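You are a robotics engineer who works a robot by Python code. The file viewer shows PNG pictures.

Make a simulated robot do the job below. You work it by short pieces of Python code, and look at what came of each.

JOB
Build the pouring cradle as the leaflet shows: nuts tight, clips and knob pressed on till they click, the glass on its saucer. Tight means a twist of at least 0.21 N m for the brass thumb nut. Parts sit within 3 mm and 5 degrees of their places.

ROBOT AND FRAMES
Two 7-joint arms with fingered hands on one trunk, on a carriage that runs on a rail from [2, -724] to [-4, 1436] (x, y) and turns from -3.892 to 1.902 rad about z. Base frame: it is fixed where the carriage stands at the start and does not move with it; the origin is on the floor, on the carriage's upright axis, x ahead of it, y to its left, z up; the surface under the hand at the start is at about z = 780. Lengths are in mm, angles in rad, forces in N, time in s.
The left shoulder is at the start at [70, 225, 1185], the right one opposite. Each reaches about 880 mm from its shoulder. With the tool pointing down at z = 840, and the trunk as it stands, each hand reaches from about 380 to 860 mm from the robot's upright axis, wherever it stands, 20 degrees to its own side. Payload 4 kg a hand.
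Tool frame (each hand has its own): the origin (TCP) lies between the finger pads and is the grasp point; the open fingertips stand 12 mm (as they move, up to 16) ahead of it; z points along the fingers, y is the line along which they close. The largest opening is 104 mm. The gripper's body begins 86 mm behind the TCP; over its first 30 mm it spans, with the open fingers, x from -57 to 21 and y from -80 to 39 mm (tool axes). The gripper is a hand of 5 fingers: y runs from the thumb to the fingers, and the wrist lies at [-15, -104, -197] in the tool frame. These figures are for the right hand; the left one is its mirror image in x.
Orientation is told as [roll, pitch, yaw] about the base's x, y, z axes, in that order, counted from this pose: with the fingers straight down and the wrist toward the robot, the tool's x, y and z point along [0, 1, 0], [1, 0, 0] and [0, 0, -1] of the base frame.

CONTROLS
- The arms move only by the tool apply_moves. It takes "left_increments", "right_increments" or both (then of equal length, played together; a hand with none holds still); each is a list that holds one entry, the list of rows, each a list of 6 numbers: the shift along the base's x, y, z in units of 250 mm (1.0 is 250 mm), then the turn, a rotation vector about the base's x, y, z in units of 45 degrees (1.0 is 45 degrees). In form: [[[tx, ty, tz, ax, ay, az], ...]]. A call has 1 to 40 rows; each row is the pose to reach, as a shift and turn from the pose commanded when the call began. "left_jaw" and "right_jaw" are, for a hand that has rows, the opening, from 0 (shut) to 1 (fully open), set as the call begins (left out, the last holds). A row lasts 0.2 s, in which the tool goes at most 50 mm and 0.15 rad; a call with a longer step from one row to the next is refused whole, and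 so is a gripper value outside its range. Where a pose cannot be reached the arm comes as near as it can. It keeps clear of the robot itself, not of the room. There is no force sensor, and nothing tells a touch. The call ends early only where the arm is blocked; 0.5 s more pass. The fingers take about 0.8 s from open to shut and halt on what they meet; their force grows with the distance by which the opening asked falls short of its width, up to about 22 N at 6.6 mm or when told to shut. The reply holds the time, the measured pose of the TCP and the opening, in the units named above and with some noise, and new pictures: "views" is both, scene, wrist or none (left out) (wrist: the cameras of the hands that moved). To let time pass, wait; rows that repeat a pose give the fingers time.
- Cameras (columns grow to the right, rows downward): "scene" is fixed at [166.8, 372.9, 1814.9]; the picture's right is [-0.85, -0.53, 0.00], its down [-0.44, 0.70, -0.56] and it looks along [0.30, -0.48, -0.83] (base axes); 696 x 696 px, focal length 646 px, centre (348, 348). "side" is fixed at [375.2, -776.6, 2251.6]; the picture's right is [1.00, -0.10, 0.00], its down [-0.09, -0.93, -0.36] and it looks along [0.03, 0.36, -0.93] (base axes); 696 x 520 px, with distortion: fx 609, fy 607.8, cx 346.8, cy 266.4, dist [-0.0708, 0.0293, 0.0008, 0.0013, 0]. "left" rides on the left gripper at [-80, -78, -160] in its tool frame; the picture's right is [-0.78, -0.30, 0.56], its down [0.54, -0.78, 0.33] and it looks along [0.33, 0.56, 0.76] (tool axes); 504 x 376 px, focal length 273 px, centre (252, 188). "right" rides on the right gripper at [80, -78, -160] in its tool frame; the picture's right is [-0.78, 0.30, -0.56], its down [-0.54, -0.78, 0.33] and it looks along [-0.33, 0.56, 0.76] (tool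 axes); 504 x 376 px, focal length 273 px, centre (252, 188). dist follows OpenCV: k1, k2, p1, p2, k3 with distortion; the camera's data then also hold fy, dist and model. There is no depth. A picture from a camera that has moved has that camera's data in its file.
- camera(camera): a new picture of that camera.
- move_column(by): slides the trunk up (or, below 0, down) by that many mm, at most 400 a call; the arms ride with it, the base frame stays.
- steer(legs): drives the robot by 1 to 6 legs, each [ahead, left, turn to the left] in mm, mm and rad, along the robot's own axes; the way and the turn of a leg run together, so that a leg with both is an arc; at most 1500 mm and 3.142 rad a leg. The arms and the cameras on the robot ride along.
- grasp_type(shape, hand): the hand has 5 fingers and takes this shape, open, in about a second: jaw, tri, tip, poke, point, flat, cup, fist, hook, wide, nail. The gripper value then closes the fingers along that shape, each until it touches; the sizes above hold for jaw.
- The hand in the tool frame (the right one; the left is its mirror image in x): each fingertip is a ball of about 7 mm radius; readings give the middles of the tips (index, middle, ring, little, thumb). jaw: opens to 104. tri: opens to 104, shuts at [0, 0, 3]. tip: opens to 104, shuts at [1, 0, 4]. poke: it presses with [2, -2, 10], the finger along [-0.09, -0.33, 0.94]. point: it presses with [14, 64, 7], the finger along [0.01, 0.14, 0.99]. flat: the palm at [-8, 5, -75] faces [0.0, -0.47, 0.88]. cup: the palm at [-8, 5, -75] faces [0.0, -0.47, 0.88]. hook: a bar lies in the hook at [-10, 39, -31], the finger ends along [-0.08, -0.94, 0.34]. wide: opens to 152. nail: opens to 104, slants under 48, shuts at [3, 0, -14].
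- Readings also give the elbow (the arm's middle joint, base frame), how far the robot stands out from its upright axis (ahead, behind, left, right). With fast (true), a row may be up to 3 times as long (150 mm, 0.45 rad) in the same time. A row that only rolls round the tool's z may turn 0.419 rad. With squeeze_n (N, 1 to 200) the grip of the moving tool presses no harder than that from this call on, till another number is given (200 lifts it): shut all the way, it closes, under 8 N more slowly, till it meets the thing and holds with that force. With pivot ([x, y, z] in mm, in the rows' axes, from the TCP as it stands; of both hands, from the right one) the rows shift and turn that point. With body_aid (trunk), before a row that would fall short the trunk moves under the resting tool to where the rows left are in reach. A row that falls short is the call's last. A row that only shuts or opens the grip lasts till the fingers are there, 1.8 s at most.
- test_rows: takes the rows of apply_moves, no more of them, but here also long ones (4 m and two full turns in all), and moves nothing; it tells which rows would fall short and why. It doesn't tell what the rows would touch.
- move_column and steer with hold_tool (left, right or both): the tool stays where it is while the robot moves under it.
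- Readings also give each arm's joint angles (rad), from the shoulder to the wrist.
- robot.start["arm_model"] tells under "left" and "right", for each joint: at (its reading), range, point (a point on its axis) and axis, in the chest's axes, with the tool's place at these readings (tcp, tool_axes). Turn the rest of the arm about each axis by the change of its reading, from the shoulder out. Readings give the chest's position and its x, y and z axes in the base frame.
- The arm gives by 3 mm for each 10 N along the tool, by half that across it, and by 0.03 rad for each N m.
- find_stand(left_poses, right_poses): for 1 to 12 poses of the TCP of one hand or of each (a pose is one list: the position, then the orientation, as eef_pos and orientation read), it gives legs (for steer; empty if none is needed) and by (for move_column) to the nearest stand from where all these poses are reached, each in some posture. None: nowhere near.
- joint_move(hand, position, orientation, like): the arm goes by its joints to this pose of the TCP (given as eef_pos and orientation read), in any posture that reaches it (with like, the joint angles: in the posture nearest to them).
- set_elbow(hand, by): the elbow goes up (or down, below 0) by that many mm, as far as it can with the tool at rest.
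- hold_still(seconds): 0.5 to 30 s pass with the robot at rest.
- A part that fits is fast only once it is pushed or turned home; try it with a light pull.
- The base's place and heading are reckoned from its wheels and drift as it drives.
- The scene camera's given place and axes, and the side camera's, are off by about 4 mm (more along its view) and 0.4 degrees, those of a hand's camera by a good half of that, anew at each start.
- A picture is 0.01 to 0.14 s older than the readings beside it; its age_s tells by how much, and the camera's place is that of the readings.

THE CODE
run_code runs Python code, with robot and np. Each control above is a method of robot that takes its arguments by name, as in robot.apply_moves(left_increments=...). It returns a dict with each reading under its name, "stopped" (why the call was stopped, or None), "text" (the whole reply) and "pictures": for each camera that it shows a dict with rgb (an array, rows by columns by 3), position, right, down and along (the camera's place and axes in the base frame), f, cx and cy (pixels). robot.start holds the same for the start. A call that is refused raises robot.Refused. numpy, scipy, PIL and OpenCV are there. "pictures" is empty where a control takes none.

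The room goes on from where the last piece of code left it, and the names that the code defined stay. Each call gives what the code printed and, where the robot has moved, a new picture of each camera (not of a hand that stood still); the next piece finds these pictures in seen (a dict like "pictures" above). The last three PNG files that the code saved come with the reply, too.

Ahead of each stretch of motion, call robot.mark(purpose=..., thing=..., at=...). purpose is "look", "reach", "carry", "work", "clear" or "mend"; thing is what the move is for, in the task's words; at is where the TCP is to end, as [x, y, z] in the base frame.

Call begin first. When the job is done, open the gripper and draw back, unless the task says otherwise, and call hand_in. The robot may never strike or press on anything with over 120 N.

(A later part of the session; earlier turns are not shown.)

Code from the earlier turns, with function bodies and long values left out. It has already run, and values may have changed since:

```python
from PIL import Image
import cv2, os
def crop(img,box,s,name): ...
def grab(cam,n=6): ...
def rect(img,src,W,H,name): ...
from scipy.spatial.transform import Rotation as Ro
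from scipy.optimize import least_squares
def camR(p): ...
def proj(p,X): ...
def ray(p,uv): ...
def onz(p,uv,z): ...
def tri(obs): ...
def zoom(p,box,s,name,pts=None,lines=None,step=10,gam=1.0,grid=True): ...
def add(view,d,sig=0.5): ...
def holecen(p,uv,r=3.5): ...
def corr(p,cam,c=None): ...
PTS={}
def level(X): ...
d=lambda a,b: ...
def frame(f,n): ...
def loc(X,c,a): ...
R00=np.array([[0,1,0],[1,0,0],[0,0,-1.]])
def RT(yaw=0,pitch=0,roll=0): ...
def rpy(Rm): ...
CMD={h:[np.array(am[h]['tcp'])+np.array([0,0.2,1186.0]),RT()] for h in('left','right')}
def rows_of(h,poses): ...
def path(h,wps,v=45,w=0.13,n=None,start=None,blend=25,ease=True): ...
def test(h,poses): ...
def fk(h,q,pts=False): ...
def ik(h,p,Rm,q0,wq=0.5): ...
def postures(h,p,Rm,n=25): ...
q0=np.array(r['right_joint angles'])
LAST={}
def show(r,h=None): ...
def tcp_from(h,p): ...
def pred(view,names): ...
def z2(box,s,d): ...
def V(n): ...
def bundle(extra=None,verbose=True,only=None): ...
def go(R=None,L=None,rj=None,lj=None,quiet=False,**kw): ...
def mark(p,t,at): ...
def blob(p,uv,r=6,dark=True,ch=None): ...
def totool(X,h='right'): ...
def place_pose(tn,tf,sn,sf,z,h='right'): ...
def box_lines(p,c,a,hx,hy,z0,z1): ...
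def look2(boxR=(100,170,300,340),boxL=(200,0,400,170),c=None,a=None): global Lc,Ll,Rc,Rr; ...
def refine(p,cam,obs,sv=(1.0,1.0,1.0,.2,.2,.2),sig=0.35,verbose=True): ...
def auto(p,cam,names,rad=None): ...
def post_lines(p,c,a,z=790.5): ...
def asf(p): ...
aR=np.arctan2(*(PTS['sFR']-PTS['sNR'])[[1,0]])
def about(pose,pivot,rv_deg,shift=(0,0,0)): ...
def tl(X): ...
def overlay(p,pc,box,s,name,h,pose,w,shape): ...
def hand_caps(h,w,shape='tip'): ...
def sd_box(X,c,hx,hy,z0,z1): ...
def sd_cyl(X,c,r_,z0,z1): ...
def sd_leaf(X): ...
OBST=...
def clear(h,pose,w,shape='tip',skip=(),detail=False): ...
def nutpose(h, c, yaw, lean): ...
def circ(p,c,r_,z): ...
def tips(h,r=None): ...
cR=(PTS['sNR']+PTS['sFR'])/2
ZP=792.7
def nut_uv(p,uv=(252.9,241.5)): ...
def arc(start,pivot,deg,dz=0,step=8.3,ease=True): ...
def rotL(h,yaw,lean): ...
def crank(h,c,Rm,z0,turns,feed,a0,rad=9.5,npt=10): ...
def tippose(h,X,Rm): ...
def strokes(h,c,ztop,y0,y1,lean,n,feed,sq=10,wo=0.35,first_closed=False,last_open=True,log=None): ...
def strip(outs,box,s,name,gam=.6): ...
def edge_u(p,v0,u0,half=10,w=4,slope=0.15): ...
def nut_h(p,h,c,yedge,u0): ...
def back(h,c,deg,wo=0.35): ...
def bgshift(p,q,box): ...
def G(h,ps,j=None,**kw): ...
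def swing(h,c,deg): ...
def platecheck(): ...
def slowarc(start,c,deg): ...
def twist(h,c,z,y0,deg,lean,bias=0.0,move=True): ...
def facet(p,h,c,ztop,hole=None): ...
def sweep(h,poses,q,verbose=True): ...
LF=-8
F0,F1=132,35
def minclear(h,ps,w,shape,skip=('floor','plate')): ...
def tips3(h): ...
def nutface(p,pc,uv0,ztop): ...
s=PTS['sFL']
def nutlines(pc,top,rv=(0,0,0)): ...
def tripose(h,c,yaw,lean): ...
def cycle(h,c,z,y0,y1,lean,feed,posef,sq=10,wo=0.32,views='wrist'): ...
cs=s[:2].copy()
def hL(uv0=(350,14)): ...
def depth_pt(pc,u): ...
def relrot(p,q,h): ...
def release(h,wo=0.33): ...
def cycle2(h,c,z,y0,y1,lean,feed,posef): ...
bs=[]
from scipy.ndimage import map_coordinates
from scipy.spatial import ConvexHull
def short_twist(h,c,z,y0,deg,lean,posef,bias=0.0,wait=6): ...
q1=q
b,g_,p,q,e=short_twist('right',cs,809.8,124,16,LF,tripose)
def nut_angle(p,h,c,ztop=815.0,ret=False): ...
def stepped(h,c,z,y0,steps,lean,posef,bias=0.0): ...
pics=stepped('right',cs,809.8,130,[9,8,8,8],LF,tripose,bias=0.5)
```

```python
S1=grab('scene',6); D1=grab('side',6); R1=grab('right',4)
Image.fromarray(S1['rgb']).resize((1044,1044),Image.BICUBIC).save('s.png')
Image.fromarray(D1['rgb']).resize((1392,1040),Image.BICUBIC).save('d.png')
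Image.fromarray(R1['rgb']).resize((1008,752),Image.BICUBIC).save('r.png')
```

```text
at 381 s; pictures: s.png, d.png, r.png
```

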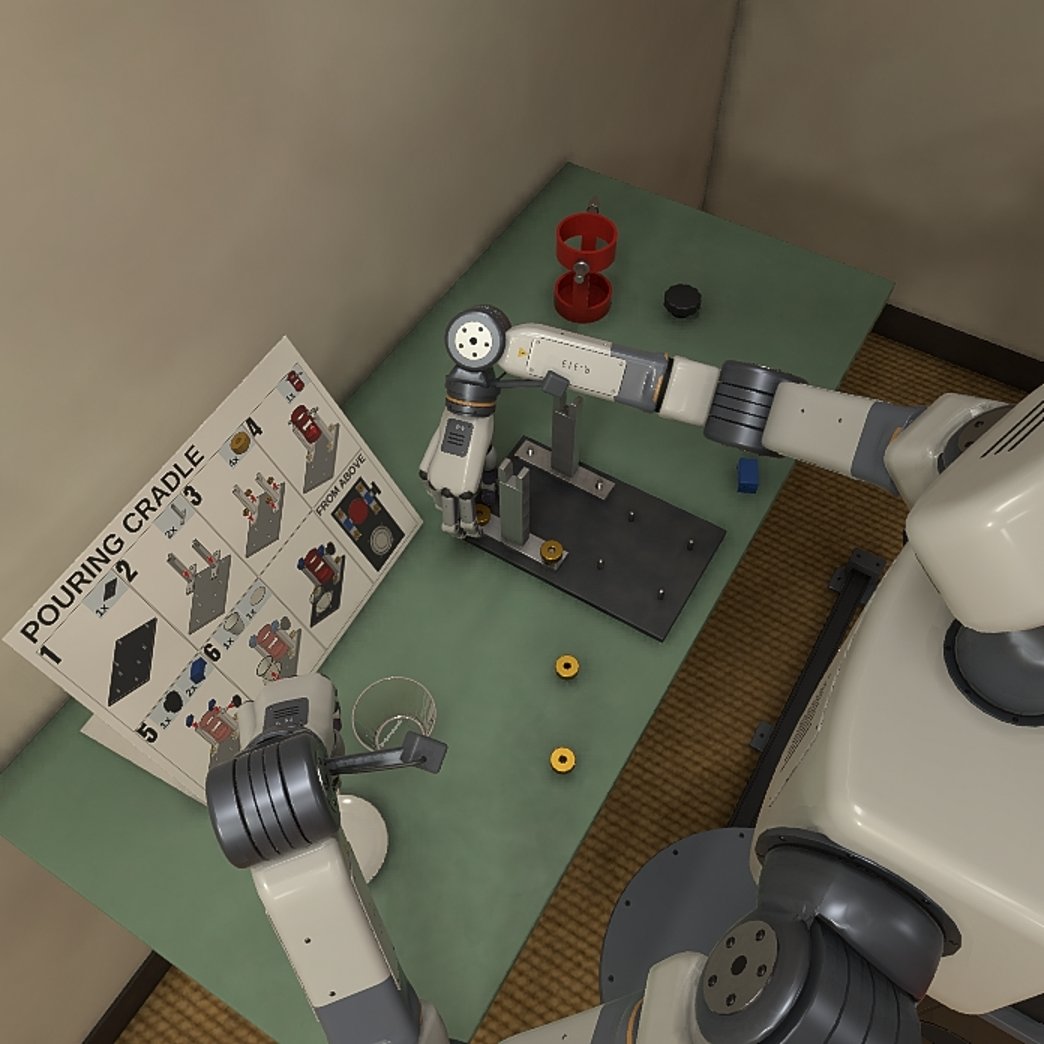

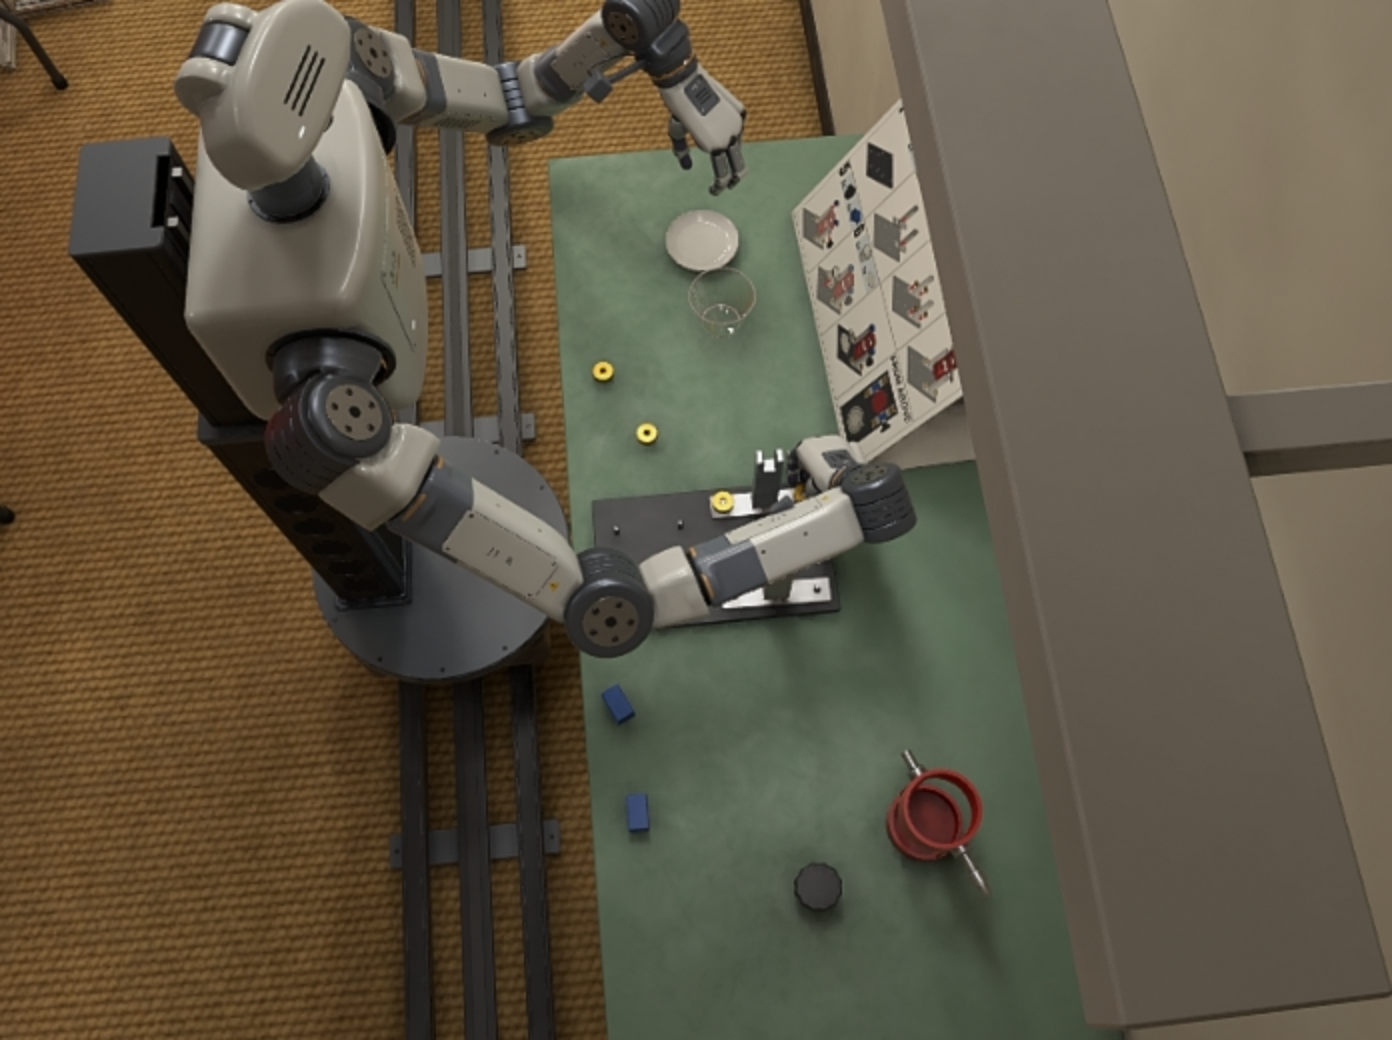

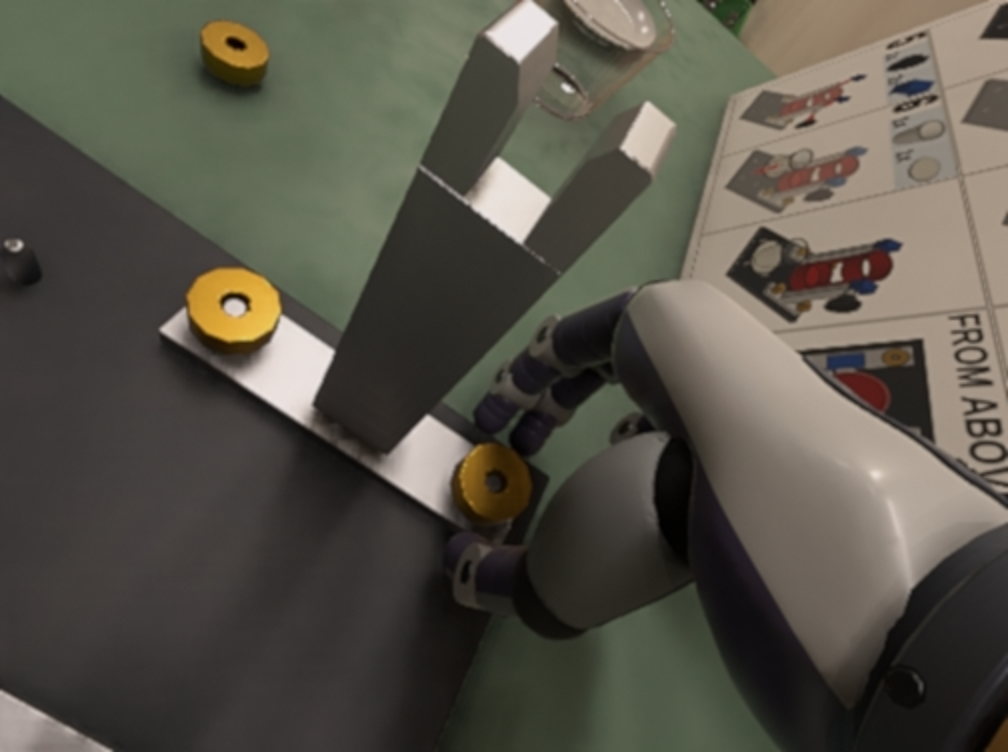

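```python
h='right'
print({k:globals().get(k) for k in ['n3','n4','sFR','sNR','sFL','sNL','LF','F0','F1']})
cur=tuple(CMD[h])
n3=np.array([377.7,-65.3]); sFR=np.array([571.1,-304.9]); sNR=np.array([466.9,-305.0])
for py in (97,110,80):
    pk=tripose(h,[n3[0],n3[1],791],py,LF)
    wps=[(cur[0]+[2,0,35],cur[1]),(np.array([545,-85,870.]),cur[1]),(np.array([440,-65,875.]),pk[1]),(pk[0]+[0,0,45],pk[1])]
    ps=path(h,wps,v=42)
    print(py,len(ps),[clear(h,q,44,'tri',skip=('floor','plate'))[:2] for q in ps]); print(test(h,ps+[pk]))
print(LAST)
```

```text
{'n3': None, 'n4': None, 'sFR': None, 'sNR': None, 'sFL': None, 'sNL': None, 'LF': -8, 'F0': 132, 'F1': 35}
97 10 [(np.float64(23.8), 'postL'), (np.float64(24.9), 'postL'), (np.float64(21.8), 'postL'), (np.float64(27.4), 'postL'), (np.float64(39.1), 'postL'), (np.float64(46.9), 'postL'), (np.float64(51.2), 'postL'), (np.float64(55.2), 'postL'), (np.float64(63.0), 'postL'), (np.float64(66.3), 'postL')]
every row is in reach
right fingertips at the last pose, as now bent (base frame): [[366.0, -43.0, 792.0], [383.0, -41.0, 789.0], [411.0, -67.0, 846.0], [423.0, -68.0, 851.0], [382.0, -91.0, 791.0]]
110 10 [(np.float64(23.8), 'postL'), (np.float64(24.9), 'postL'), (np.float64(21.8), 'postL'), (np.float64(27.5), 'postL'), (np.float64(39.8), 'postL'), (np.float64(48.7), 'postL'), (np.float64(56.0), 'postL'), (np.float64(55.9), 'postL'), (np.float64(57.9), 'postL'), (np.float64(57.9), 'postL')]
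every row is in reach
right fingertips at the last pose, as now bent (base frame): [[361.0, -46.0, 792.0], [378.0, -40.0, 789.0], [411.0, -60.0, 846.0], [422.0, -58.0, 851.0], [388.0, -90.0, 791.0]]
80 10 [(np.float64(23.8), 'postL'), (np.float64(24.9), 'postL'), (np.float64(21.8), 'postL'), (np.float64(27.4), 'postL'), (np.float64(38.3), 'postL'), (np.float64(44.0), 'postL'), (np.float64(51.2), 'postL'), (np.float64(61.7), 'postL'), (np.float64(75.6), 'postL'), (np.float64(81.4), 'postL')]
every row is in reach
right fingertips at the last pose, as now bent (base frame): [[373.0, -40.0, 792.0], [390.0, -43.0, 789.0], [409.0, -77.0, 846.0], [420.0, -81.0, 851.0], [374.0, -91.0, 791.0]]
{'stopped': None, 't': 381.3, 'left_eef_pos': [477.6, 199.7, 984.8], 'left_orientation': [-0.001, 0.002, -0.783], 'left_width': 38.9, 'left_shape': 'tri', 'left_fingertips': [[-7.3, 26.7, 4.0], [9.9, 25.6, 4.2], [25.2, -6.2, -56.3], [36.0, -8.2, -61.7], [0.2, -27.0, 3.0]], 'left_joint angles': [0.52, 0.482, -0.094, 2.152, -2.162, 1.866, 3.012], 'left_elbow': [236.9, 382.2, 931.7], 'right_eef_pos': [570.5, -181.7, 815.0], 'right_orientation': [0.139, 0.003, 1.694], 'right_width': 36.8, 'right_shape': 'tri', 'right_fingertips': [[9.1, 24.6, 4.0], [-8.3, 23.3, 4.3], [-25.1, -5.8, -55.9], [-35.9, -8.1, -61.9], [-1.1, -25.8, 3.4]], 'right_joint angles': [0.848, 0.44, -0.649, 1.087, -1.731, 1.658, 1.852], 'right_elbow': [310.9, -357.2, 989.1], 'trunk travel left (down, up)': [-680.0, 260.0], 'robot x, y, heading': [1.4, 3.0, 0.001], 'stands out': [678.0, 228.0, 1656.0, 945.0], 'chest position': [-1.0, -1.1, 1184.7], 'chest axes': [[1.0, 0.0, 0.0001], [0.0, 1.0, 0.0], [-0.0001, 0.0, 1.0]], "left joints allow a turn about the tool's z of": [6.283, -0.175], "right joints allow a turn about the tool's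 z of": [1.222, -1.047]}
at 381 s; pictures: scene, side
```

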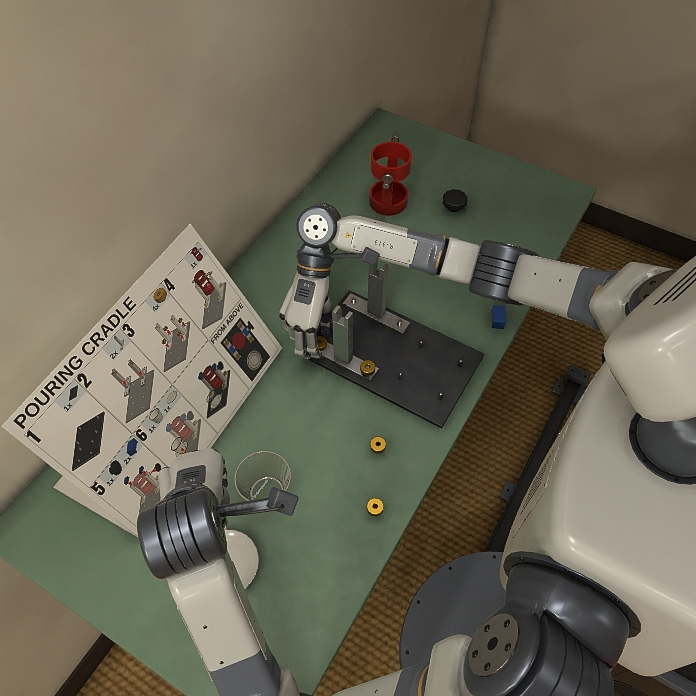

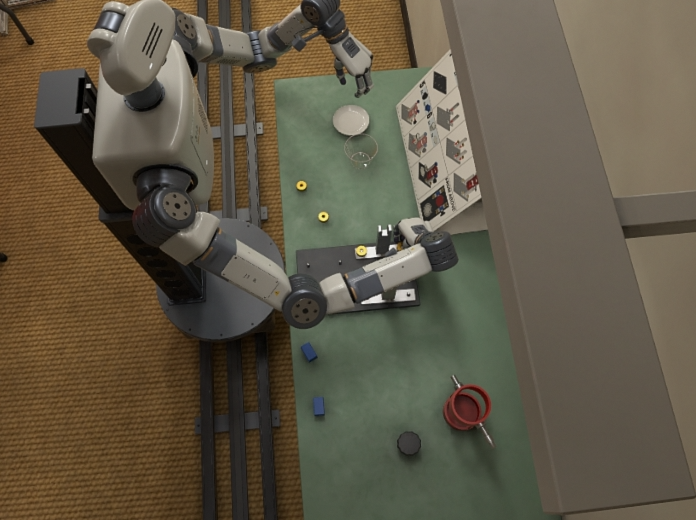

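```python
rs=[robot.camera(camera='right') for i in range(6)]
print(np.mean([r['right_eef_pos'] for r in rs],0)-CMD['right'][0], np.std([r['right_eef_pos'] for r in rs],0))
def forearm(h,pose,q0):
    q,e=ik(h,pose[0],pose[1],q0); P_=fk(h,q,True)[2]; el=P_[3]; wr=pose[0]+pose[1]@np.array([-15 if h=='right' else 15,-104,-197])
    X=el+(wr-el)*np.linspace(0,1,30)[:,None]
    return q,e,el.round(),wr.round(),{k:round(float(OBST[k](X).min()),1) for k in('postL','postR','glass','leaf')}
q0=np.array(LAST['right_joint angles'])
for p_ in [cur]+path(h,wps,v=42):
    o=forearm(h,p_,q0); q0=o[0]; print(o[1:])
```

```text
Traceback (most recent call last):
  File "code73", line 3, in <module>
    print(np.mean([r['right_eef_pos'] for r in rs],0)-CMD['right'][0], np.std([r['right_eef_pos'] for r in rs],0))
                   ~^^^^^^^^^^^^^^^^^
KeyError: 'right_eef_pos'
at 381 s; pictures: none, as the robot has not moved
```

```python
print([k for k in rs[0]]); print(np.mean([r['pictures']['right']['position'] for r in rs],0)-(CMD['right'][0]+CMD['right'][1]@np.array([80,-78,-160])))
def forearm(h,pose,q0):
    q,e=ik(h,pose[0],pose[1],q0); P_=fk(h,q,True)[2]; el=P_[3]; wr=pose[0]+pose[1]@np.array([-15 if h=='right' else 15,-104,-197])
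    X=el+(wr-el)*np.linspace(0,1,30)[:,None]
    return q,round(e,1),el.round(),wr.round(),{k:round(float(OBST[k](X).min()),1) for k in('postL','postR','glass','leaf')}
q0=np.array(LAST['right_joint angles'])
for p_ in [cur]+path(h,wps,v=42):
    o=forearm(h,p_,q0); q0=o[0]; print(o[1:])
```

```text
['stopped', 'text', 'taken', 'pictures']
[-1.04 -0.11  1.26]
(np.float64(0.0), array([ 315., -358.,  990.]), array([ 625., -279., 1006.]), {'postL': 124.7, 'postR': 57.0, 'glass': 374.8, 'leaf': 183.8})
(np.float64(0.0), array([ 317., -359.,  993.]), array([ 626., -279., 1016.]), {'postL': 129.4, 'postR': 63.9, 'glass': 378.2, 'leaf': 187.0})
(np.float64(0.0), array([ 320., -360.,  997.]), array([ 625., -270., 1038.]), {'postL': 134.4, 'postR': 78.5, 'glass': 378.5, 'leaf': 189.8})
(np.float64(0.0), array([ 321., -351.,  993.]), array([ 615., -237., 1051.]), {'postL': 120.8, 'postR': 84.7, 'glass': 355.2, 'leaf': 181.4})
(np.float64(0.0), array([ 323., -338.,  988.]), array([ 604., -201., 1059.]), {'postL': 108.3, 'postR': 93.6, 'glass': 327.4, 'leaf': 178.3})
(np.float64(0.0), array([ 309., -342.,  974.]), array([ 573., -183., 1064.]), {'postL': 103.0, 'postR': 103.4, 'glass': 308.3, 'leaf': 201.6})
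(np.float64(0.0), array([ 281., -359.,  955.]), array([ 523., -180., 1066.]), {'postL': 107.8, 'postR': 118.8, 'glass': 299.6, 'leaf': 244.2})
(np.float64(0.0), array([ 254., -372.,  940.]), array([ 474., -176., 1066.]), {'postL': 121.3, 'postR': 141.7, 'glass': 296.1, 'leaf': 285.4})
(np.float64(0.0), array([ 226., -383.,  928.]), array([ 436., -175., 1052.]), {'postL': 128.1, 'postR': 159.3, 'glass': 291.2, 'leaf': 311.6})
(np.float64(0.0), array([ 204., -392.,  921.]), array([ 410., -175., 1037.]), {'postL': 132.3, 'postR': 170.8, 'glass': 288.3, 'leaf': 326.2})
(np.float64(0.0), array([ 197., -395.,  919.]), array([ 402., -175., 1032.]), {'postL': 135.1, 'postR': 175.0, 'glass': 287.9, 'leaf': 331.0})
at 381 s; pictures: none, as the robot has not moved
```

```python
pk=tripose(h,[n3[0],n3[1],791],105,LF)
mark('reach','brass thumb nut',pk[0])
wps=[(cur[0]+[2,0,38],cur[1]),(np.array([545,-85,872.]),cur[1]),(np.array([440,-65,875.]),pk[1]),(pk[0]+[0,0,35],pk[1])]
r=G(h,path(h,wps,v=40),0.42)
p=grab(h,4); pc=corr(p,h)
zoom(p,(190,190,330,330),6,'a.png',lines=nutlines(pc,[n3[0],n3[1],796]),grid=False)
print(nut_angle(p,h,n3,ztop=796.0))
```

```text
t 384.0 stopped None chest [-0.8, -1.1, 1185.1]
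right [378.8 -65.4 829.9] d [ 0.66 -0.22  0.63] drot [0.05 0.04 0.08] w 43.5 q [0.518, 0.497, -0.723, 1.902, -1.794, 1.616, 2.325]
(np.float64(1.3), 75, array([ 0.5, -0.7]))
at 384 s; pictures: scene, right, side, a.png
```

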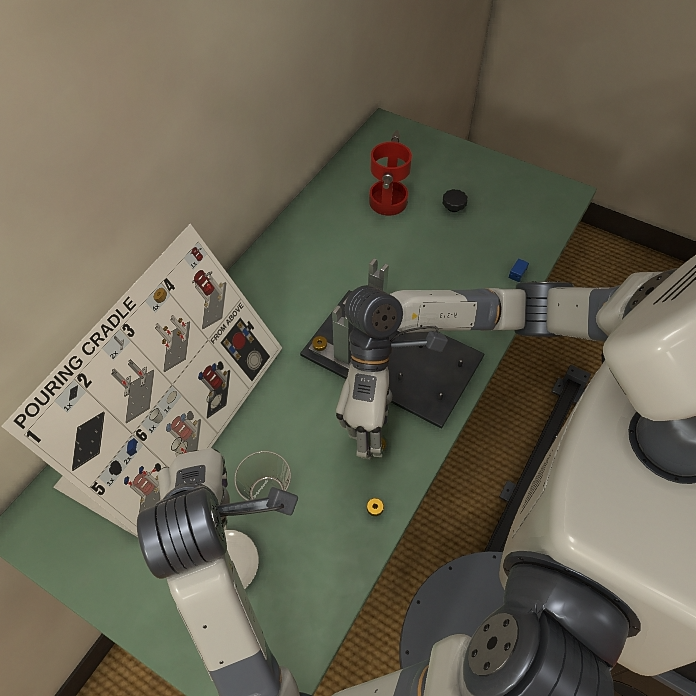

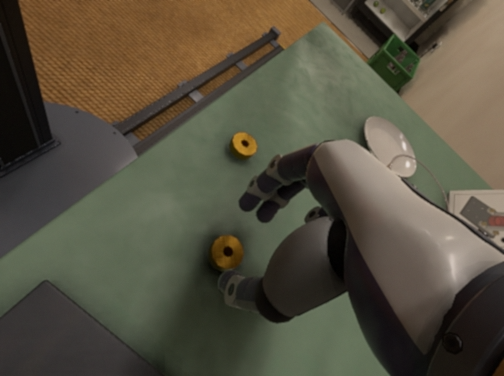

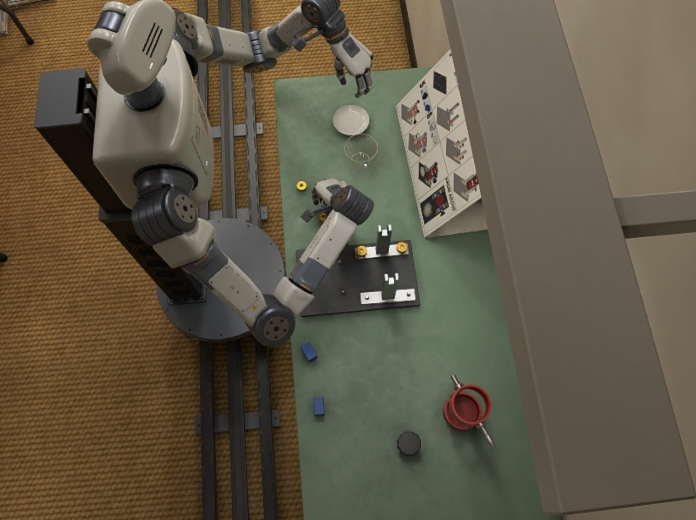

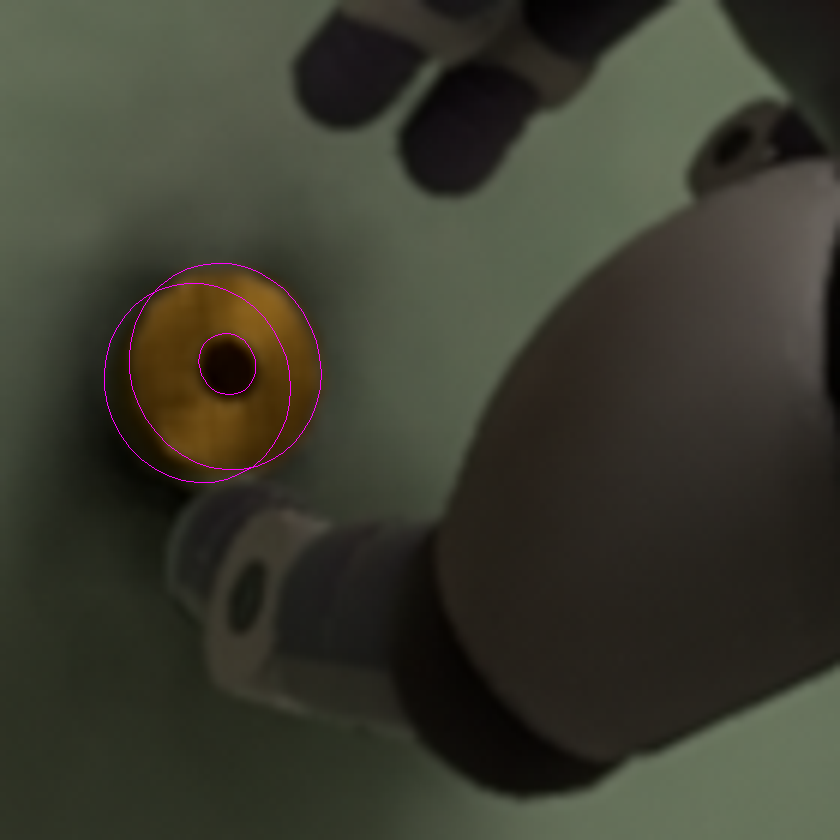

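```python
n3=n3+[0.4,-0.5]
pk=tripose(h,[n3[0],n3[1],791],105,LF)
hv=tripose(h,[sFR[0],sFR[1],827.8],F0,LF)
mid=tripose(h,[sFR[0],sFR[1],827.8],120,LF)
wps=[(pk[0]+[0,0,40],pk[1]),(np.array([440,-120,975.]),pk[1]),(np.array([575,-270,990.]),mid[1]),(hv[0]+[6,0,90],hv[1]),hv]
ps=path(h,wps,v=42,start=pk)
q0=np.array(LAST['right_joint angles'])
for p_ in ps:
    o=forearm(h,p_,q0); q0=o[0]; print(p_[0].round(),clear(h,p_,28,'tri',skip=('floor','plate'))[:2],o[1],o[4],q0.round(2))
for y in range(132,30,-16):
    p_=tripose(h,[sFR[0],sFR[1],809.8],y,LF); o=forearm(h,p_,q0); q0=o[0]; print(y,clear(h,p_,36,'tri',skip=('floor','plate'))[:2],o[1],o[4],q0.round(2))
a=tripose(h,[sFR[0],sFR[1],810],F0,LF)
print(test(h,[pk]+ps+[a]+arc(a,[*sFR,0],F1-F0)))
```

```text
[379. -66. 805.] (np.float64(33.8), 'postL') 0.0 {'postL': 80.8, 'postR': 146.0, 'glass': 243.9, 'leaf': 273.8} [ 0.49  0.5  -0.74  1.86 -1.83  1.57  2.27]
[381. -68. 835.] (np.float64(53.9), 'postL') 0.0 {'postL': 101.4, 'postR': 149.2, 'glass': 261.3, 'leaf': 286.4} [ 0.53  0.5  -0.72  1.9  -1.78  1.62  2.32]
[394. -80. 871.] (np.float64(64.8), 'postL') 0.0 {'postL': 125.2, 'postR': 148.7, 'glass': 290.6, 'leaf': 294.1} [ 0.6   0.51 -0.68  1.91 -1.71  1.68  2.36]
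[410. -93. 906.] (np.float64(77.1), 'postL') 0.0 {'postL': 148.4, 'postR': 151.8, 'glass': 323.0, 'leaf': 300.1} [ 0.67  0.52 -0.63  1.89 -1.64  1.75  2.38]
[ 425. -107.  941.] (np.float64(67.2), 'postL') 0.0 {'postL': 173.1, 'postR': 159.6, 'glass': 357.1, 'leaf': 306.8} [ 0.75  0.52 -0.6   1.86 -1.57  1.81  2.4 ]
[ 443. -124.  970.] (np.float64(57.5), 'postL') 0.0 {'postL': 193.6, 'postR': 167.1, 'glass': 389.3, 'leaf': 308.7} [ 0.83  0.53 -0.57  1.8  -1.52  1.87  2.39]
[ 469. -152.  978.] (np.float64(35.5), 'postL') 0.0 {'postL': 204.2, 'postR': 165.9, 'glass': 412.6, 'leaf': 295.2} [ 0.88  0.54 -0.56  1.67 -1.49  1.93  2.27]
[ 496. -182.  981.] (np.float64(29.8), 'postL') 0.0 {'postL': 215.3, 'postR': 166.2, 'glass': 434.3, 'leaf': 281.7} [ 0.94  0.55 -0.56  1.53 -1.49  1.99  2.12]
[ 523. -212.  984.] (np.float64(29.5), 'postL') 0.0 {'postL': 235.0, 'postR': 177.7, 'glass': 459.0, 'leaf': 273.4} [ 1.05  0.58 -0.66  1.36 -1.45  2.01  1.95]
[ 550. -243.  987.] (np.float64(44.8), 'postL') 0.0 {'postL': 257.9, 'postR': 196.4, 'glass': 484.3, 'leaf': 271.1} [ 1.18  0.6  -0.82  1.16 -1.39  2.01  1.76]
[ 572. -270.  981.] (np.float64(49.7), 'postR') 0.0 {'postL': 272.6, 'postR': 210.0, 'glass': 500.4, 'leaf': 269.8} [ 1.3   0.6  -1.01  0.97 -1.34  2.01  1.55]
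[ 576. -290.  950.] (np.float64(20.9), 'postR') 0.0 {'postL': 261.8, 'postR': 198.0, 'glass': 494.7, 'leaf': 258.8} [ 1.32  0.58 -1.12  0.86 -1.35  2.01  1.34]
[ 577. -303.  912.] (np.float64(10.8), 'postR') 0.0 {'postL': 242.7, 'postR': 173.5, 'glass': 481.7, 'leaf': 249.1} [ 1.29  0.56 -1.16  0.78 -1.4   2.    1.18]
[ 574. -305.  871.] (np.float64(7.7), 'postR') 0.0 {'postL': 221.0, 'postR': 144.0, 'glass': 465.9, 'leaf': 239.7} [ 1.24  0.54 -1.18  0.73 -1.42  1.94  1.11]
[ 572. -305.  841.] (np.float64(6.2), 'postR') 0.0 {'postL': 205.4, 'postR': 121.5, 'glass': 454.0, 'leaf': 233.2} [ 1.2   0.51 -1.2   0.68 -1.44  1.9   1.06]
[ 571. -305.  831.] (np.float64(5.7), 'postR') 0.0 {'postL': 200.5, 'postR': 114.1, 'glass': 450.1, 'leaf': 231.2} [ 1.19  0.51 -1.2   0.66 -1.45  1.89  1.05]
132 (np.float64(5.5), 'postR') 0.0 {'postL': 191.5, 'postR': 101.0, 'glass': 442.4, 'leaf': 227.5} [ 1.18  0.48 -1.21  0.6  -1.46  1.87  1.  ]
116 (np.float64(12.9), 'postR') 0.0 {'postL': 212.3, 'postR': 110.3, 'glass': 464.9, 'leaf': 257.0} [ 1.12  0.57 -1.14  0.72 -1.39  1.75  1.27]
100 (np.float64(20.4), 'postR') 0.0 {'postL': 230.0, 'postR': 121.0, 'glass': 483.4, 'leaf': 283.5} [ 1.06  0.67 -1.08  0.87 -1.33  1.6   1.54]
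84 (np.float64(27.1), 'postR') 0.0 {'postL': 240.1, 'postR': 128.1, 'glass': 493.9, 'leaf': 305.6} [ 0.98  0.77 -1.03  1.04 -1.31  1.42  1.8 ]
68 (np.float64(23.1), 'postR') 0.0 {'postL': 239.7, 'postR': 127.0, 'glass': 493.5, 'leaf': 322.5} [ 0.91  0.87 -1.01  1.2  -1.33  1.21  2.08]
52 (np.float64(15.9), 'postR') 0.0 {'postL': 232.9, 'postR': 118.4, 'glass': 485.9, 'leaf': 333.6} [ 0.85  0.96 -1.01  1.36 -1.41  1.    2.4 ]
36 (np.float64(7.0), 'postR') 0.0 {'postL': 220.7, 'postR': 107.8, 'glass': 472.1, 'leaf': 338.9} [ 0.8   1.03 -1.02  1.51 -1.6   0.83  2.81]
every row is in reach
right fingertips at the last pose, as now bent (base frame): [[590.0, -281.0, 811.0], [600.0, -296.0, 808.0], [584.0, -336.0, 865.0], [590.0, -346.0, 870.0], [546.0, -322.0, 810.0]]
at 384 s; pictures: scene, side
```

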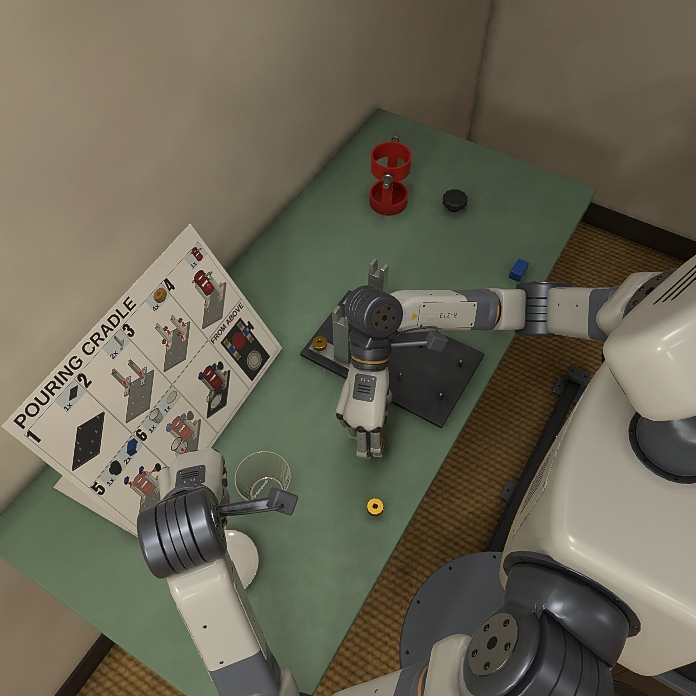

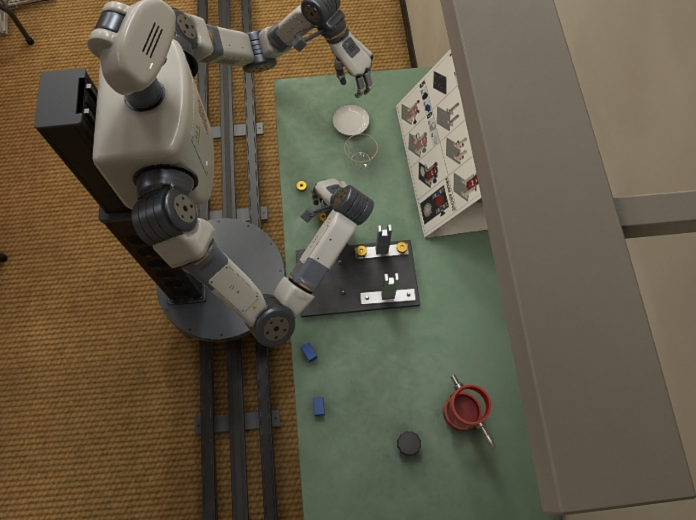

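```python
r=G(h,path(h,[pk],v=16),quiet=True)
r=G(h,[pk]*2,0.0,squeeze_n=10)
print(r['right_fingertips'])
pg=grab(h,3); zoom(pg,(190,190,330,330),6,'a.png',lines=nutlines(corr(pg,h),[n3[0],n3[1],796]),grid=False)
if 15<r['right_width']<30:
    hv=tripose(h,[sFR[0],sFR[1],827.8],130,LF); mid=tripose(h,[sFR[0],sFR[1],827.8],112,LF)
    mark('carry','brass thumb nut',hv[0]-[0,0,13])
    wps=[(pk[0]+[0,0,40],pk[1]),(np.array([440,-120,980.]),pk[1]),(np.array([578,-270,992.]),mid[1]),(hv[0]+[14,0,100],mid[1]),(hv[0]+[3,0,20],hv[1]),hv]
    lift=[(pk[0]+[0,0,k],pk[1]) for k in(3,10)]
    ps=lift+path(h,wps,v=40,start=lift[-1])
    print(minclear(h,ps,28,'tri'))
    r=G(h,ps)
    ph=grab(h,5); pc=corr(ph,h)
    zoom(ph,(190,190,310,310),8,'b.png',lines=nutlines(pc,[sFR[0],sFR[1],832.8])+[circ(pc,sFR,4,812.3)],grid=False,gam=.7)
    print(nut_angle(ph,h,sFR,ztop=832.8))
```

```text
t 387.4 stopped None chest [-0.9, -1.1, 1185.1]
right [378.  -64.8 794.9] d [-0.54  0.88  0.63] drot [0.09 0.11 0.14] w 19.2 q [0.478, 0.496, -0.749, 1.843, -1.831, 1.56, 2.25]
[[8.9, 14.7, 3.5], [-8.0, 15.7, 4.2], [-24.9, -7.1, -63.8], [-36.1, -8.8, -68.6], [-0.6, -19.6, 3.0]]
(np.float64(6.7), 'postR', [9.0, 31.0, -10.0])
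t 391.7 stopped None chest [-0.0, -0.2, 1184.9]
right [ 571.2 -305.9  830.3] d [-0.25 -1.3  -0.77] drot [-0.18  0.03  0.06] w 18.3 q [1.192, 0.518, -1.208, 0.677, -1.424, 1.873, 1.082]
(np.float64(26.6), 23, array([ 1., -3.]))
at 392 s; pictures: scene, right, side, a.png, b.png
```

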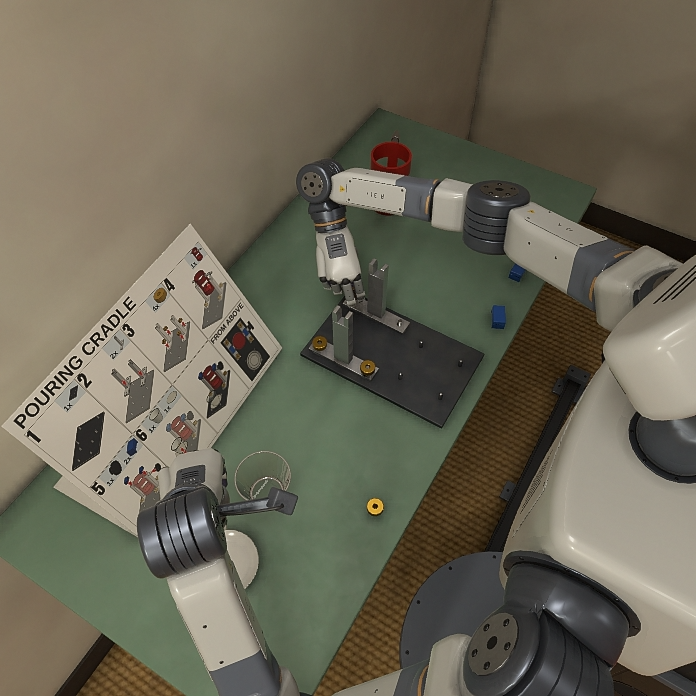

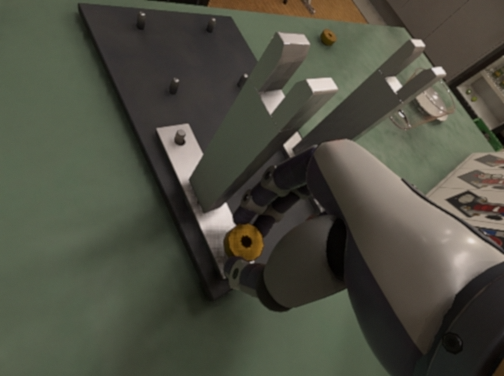

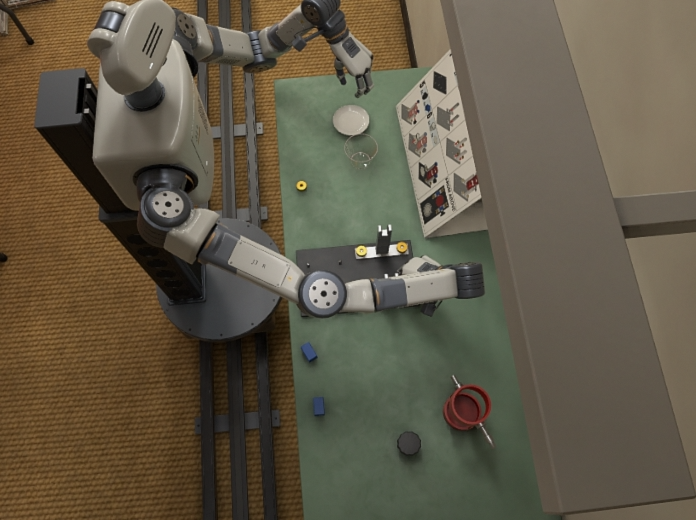

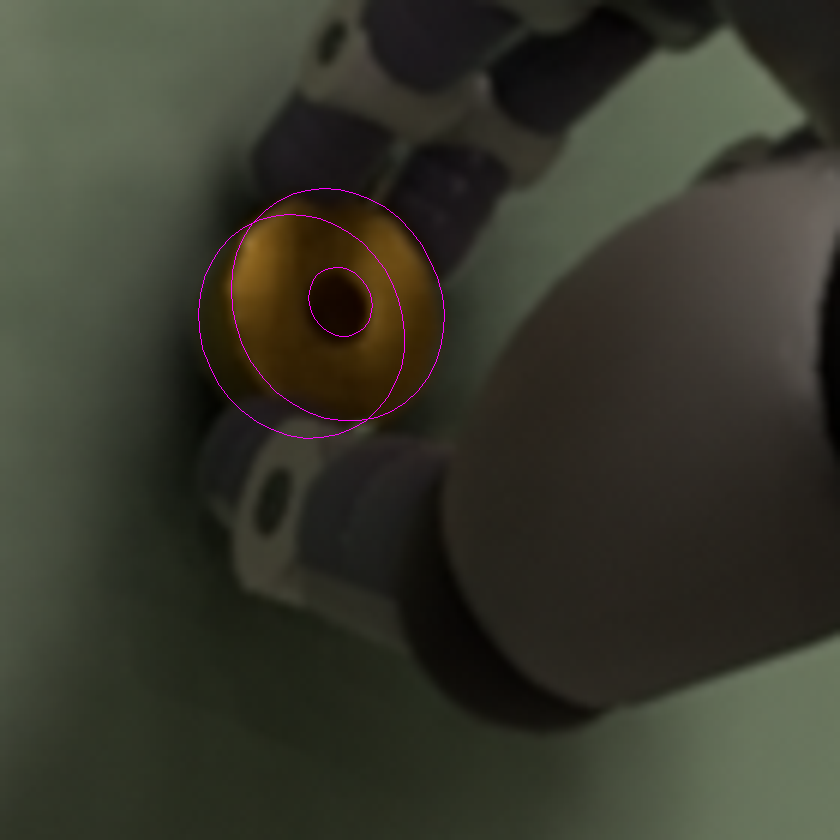

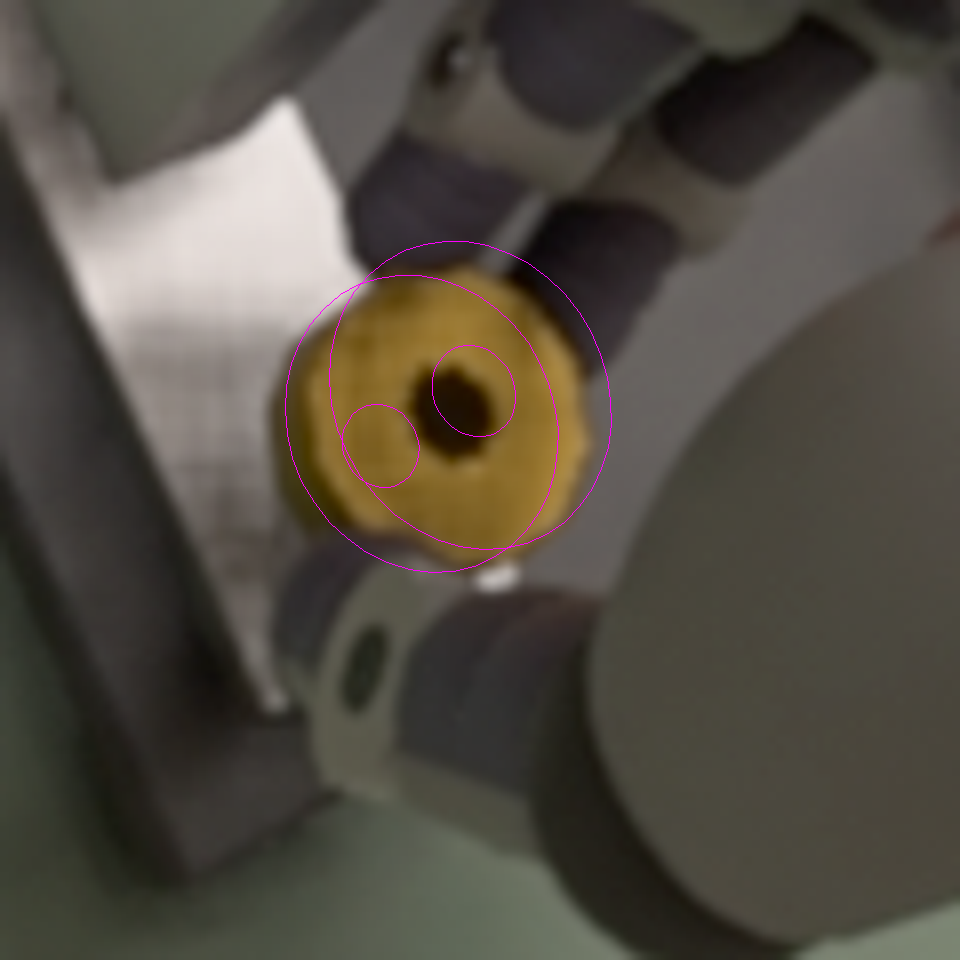

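```python
print({k:np.round(v,1) for k,v in PTS.items()})
ps_=[robot.camera(camera='right')['pictures']['right'] for i in range(6)]
print(np.array([p['position'] for p in ps_]))
K=['sNR']+[k for k in PTS if k.startswith('p')]
L_=[circ(pc,sNR,4,812.3),circ(pc,sNR,4,800.5)]+[circ(pc,PTS[k],3,PTS[k][2]) for k in ('pFL','pFR','pNL','pNR') if k in PTS]+post_lines(pc,cR,aR,ZP)
zoom(ph,(70,0,350,310),3.6,'a.png',lines=L_,grid=False,gam=.7)
zoom(ph,(150,110,210,170),14,'b.png',lines=L_,grid=True,gam=.7)
```

```text
{'Af': array([ 597.3, -382.5,  788.8]), 'An': array([ 504.7, -430.8,  788.8]), 'Atf': array([ 561.6, -401.1,  930.4]), 'Atn': array([ 540.2, -412.2,  930.4]), 'Bf': array([ 555. , -484.1,  788.8]), 'Bn': array([ 450.9, -487.2,  788.8]), 'Btf': array([ 515.3, -485.7,  930.5]), 'Btn': array([ 491. , -486.3,  930.4]), 'cFL': array([ 597.5, -153.8,  792.7]), 'cFR': array([ 597.8, -331.7,  792.7]), 'cNR': array([ 300.2, -332.5,  792.7]), 'n1': array([540.2, -88.9, 796.1]), 'n2': array([460. , -35.1, 796.1]), 'n3': array([377.7, -65.3, 796. ]), 'n4': array([326.2,  33.7, 796.1]), 'pFL': array([ 409.7, -202. ,  808.4]), 'pFR': array([ 409.8, -283.9,  808.4]), 'pNL': array([ 327.7, -202.2,  808.5]), 'pNR': array([ 327.9, -284.2,  808.4]), 'sFL': array([ 570.8, -180.7,  812.3]), 'sFR': array([ 571.1, -304.9,  812.3]), 'sNL': array([ 466.8, -181.1,  812.4]), 'sNR': array([ 466.9, -305. ,  812.3])}
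[[ 577.3 -402.7 1001.1]
 [ 577.3 -402.7 1001.1]
 [ 577.3 -402.7 1001.1]
 [ 577.3 -402.7 1001.1]
 [ 577.3 -402.7 1001.1]
 [ 577.3 -402.7 1001.1]]
at 392 s; pictures: a.png, b.png
```

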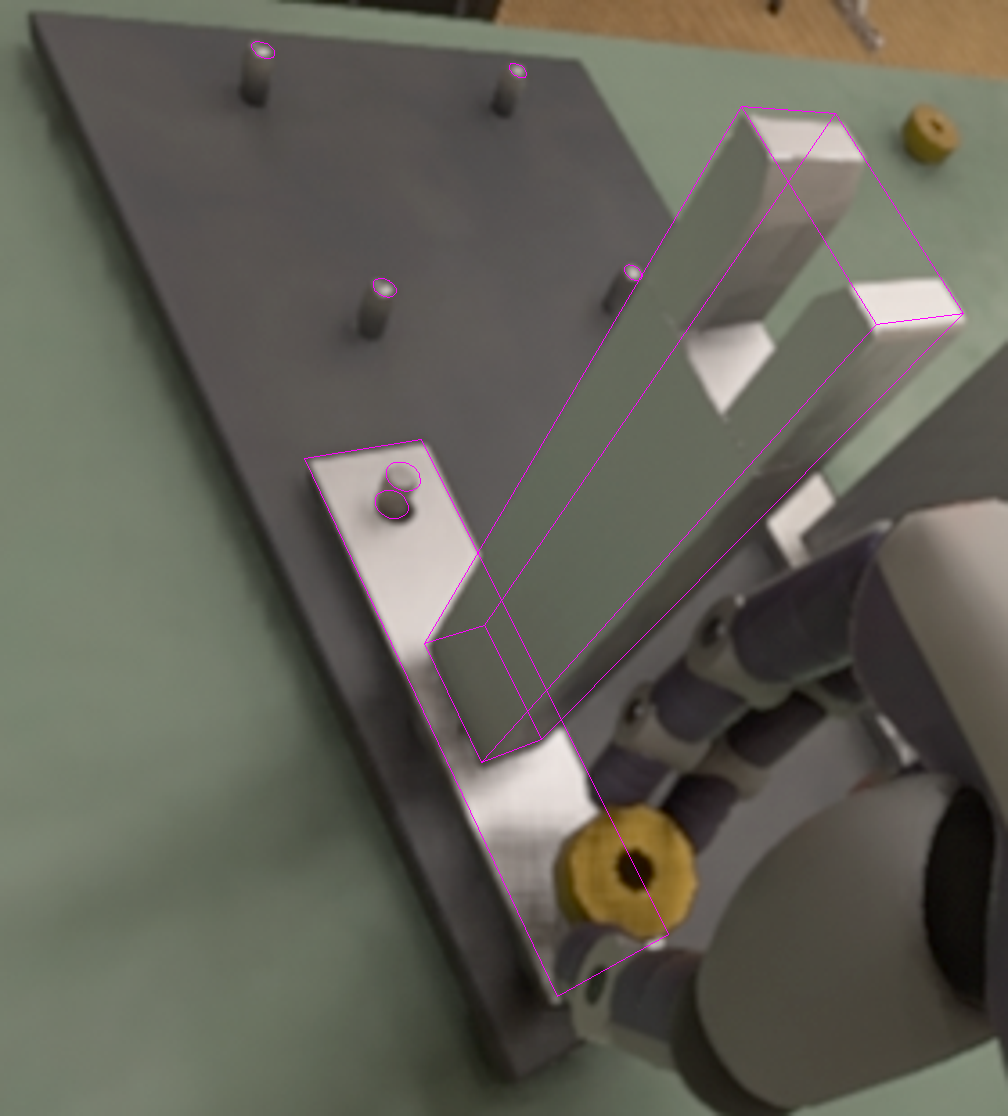

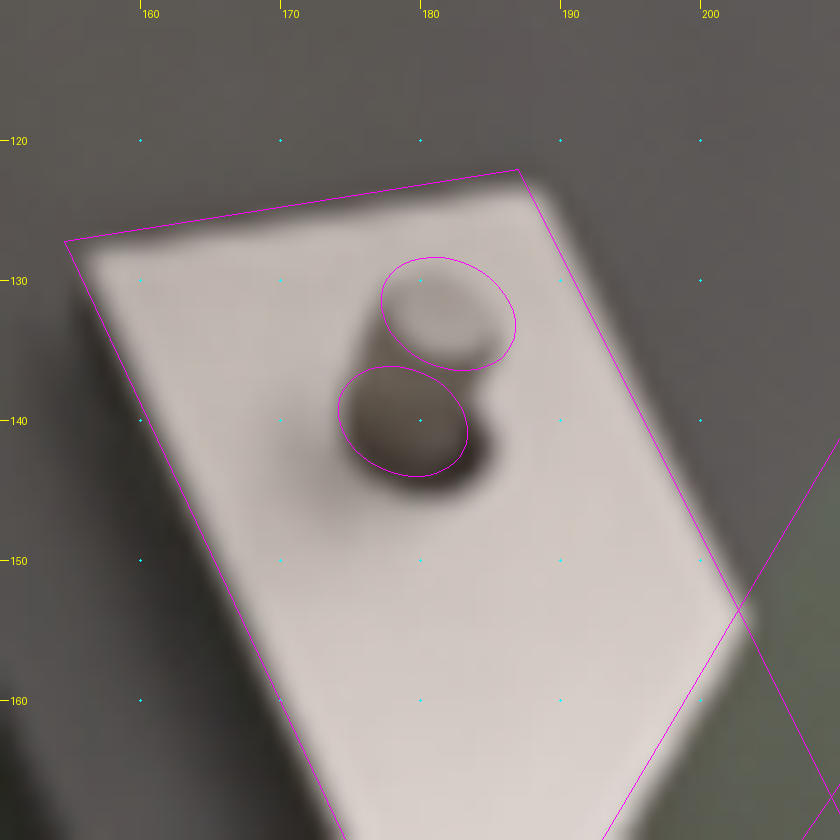

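```python
for z in(832.8,832,831): print(onz(pc,(246.75,241.5),z)[:2]-sFR)
off=np.array([-0.7,2.3,0])
b=CMD[h][0].copy(); Rm=CMD[h][1].copy()
r=G(h,[(b+off*0.7+[0,0,-1],Rm),(b+off+[0,0,-3],Rm),(b+off+[0,0,-6],Rm),(b+off+[0,0,-9],Rm),(b+off+[0,0,-11.5],Rm),(b+off+[0,0,-13],Rm)])
print(r['right_fingertips'])
ph=grab(h,5); pc=corr(ph,h)
zoom(ph,(190,190,310,310),8,'b.png',lines=nutlines(pc,[sFR[0],sFR[1],820.3]),grid=False,gam=.7)
print(nut_angle(ph,h,sFR,ztop=820.3))
```

```text
[ 0.86 -2.78]
[ 0.83 -2.33]
[ 0.81 -1.77]
t 393.1 stopped None chest [-0.4, -0.2, 1185.0]
right [ 570.8 -304.3  819.3] d [ 0.05 -2.    1.23] drot [-0.26 -0.04 -0.05] w 18.2 q [1.18, 0.506, -1.213, 0.656, -1.429, 1.855, 1.068]
[[8.9, 14.7, 3.5], [-8.9, 15.3, 3.5], [-24.8, -4.5, -65.0], [-37.1, -4.5, -70.0], [0.5, -19.5, 2.8]]
(np.float64(27.3), 39, array([1.3, 1.3]))
at 393 s; pictures: scene, right, side, b.png
```

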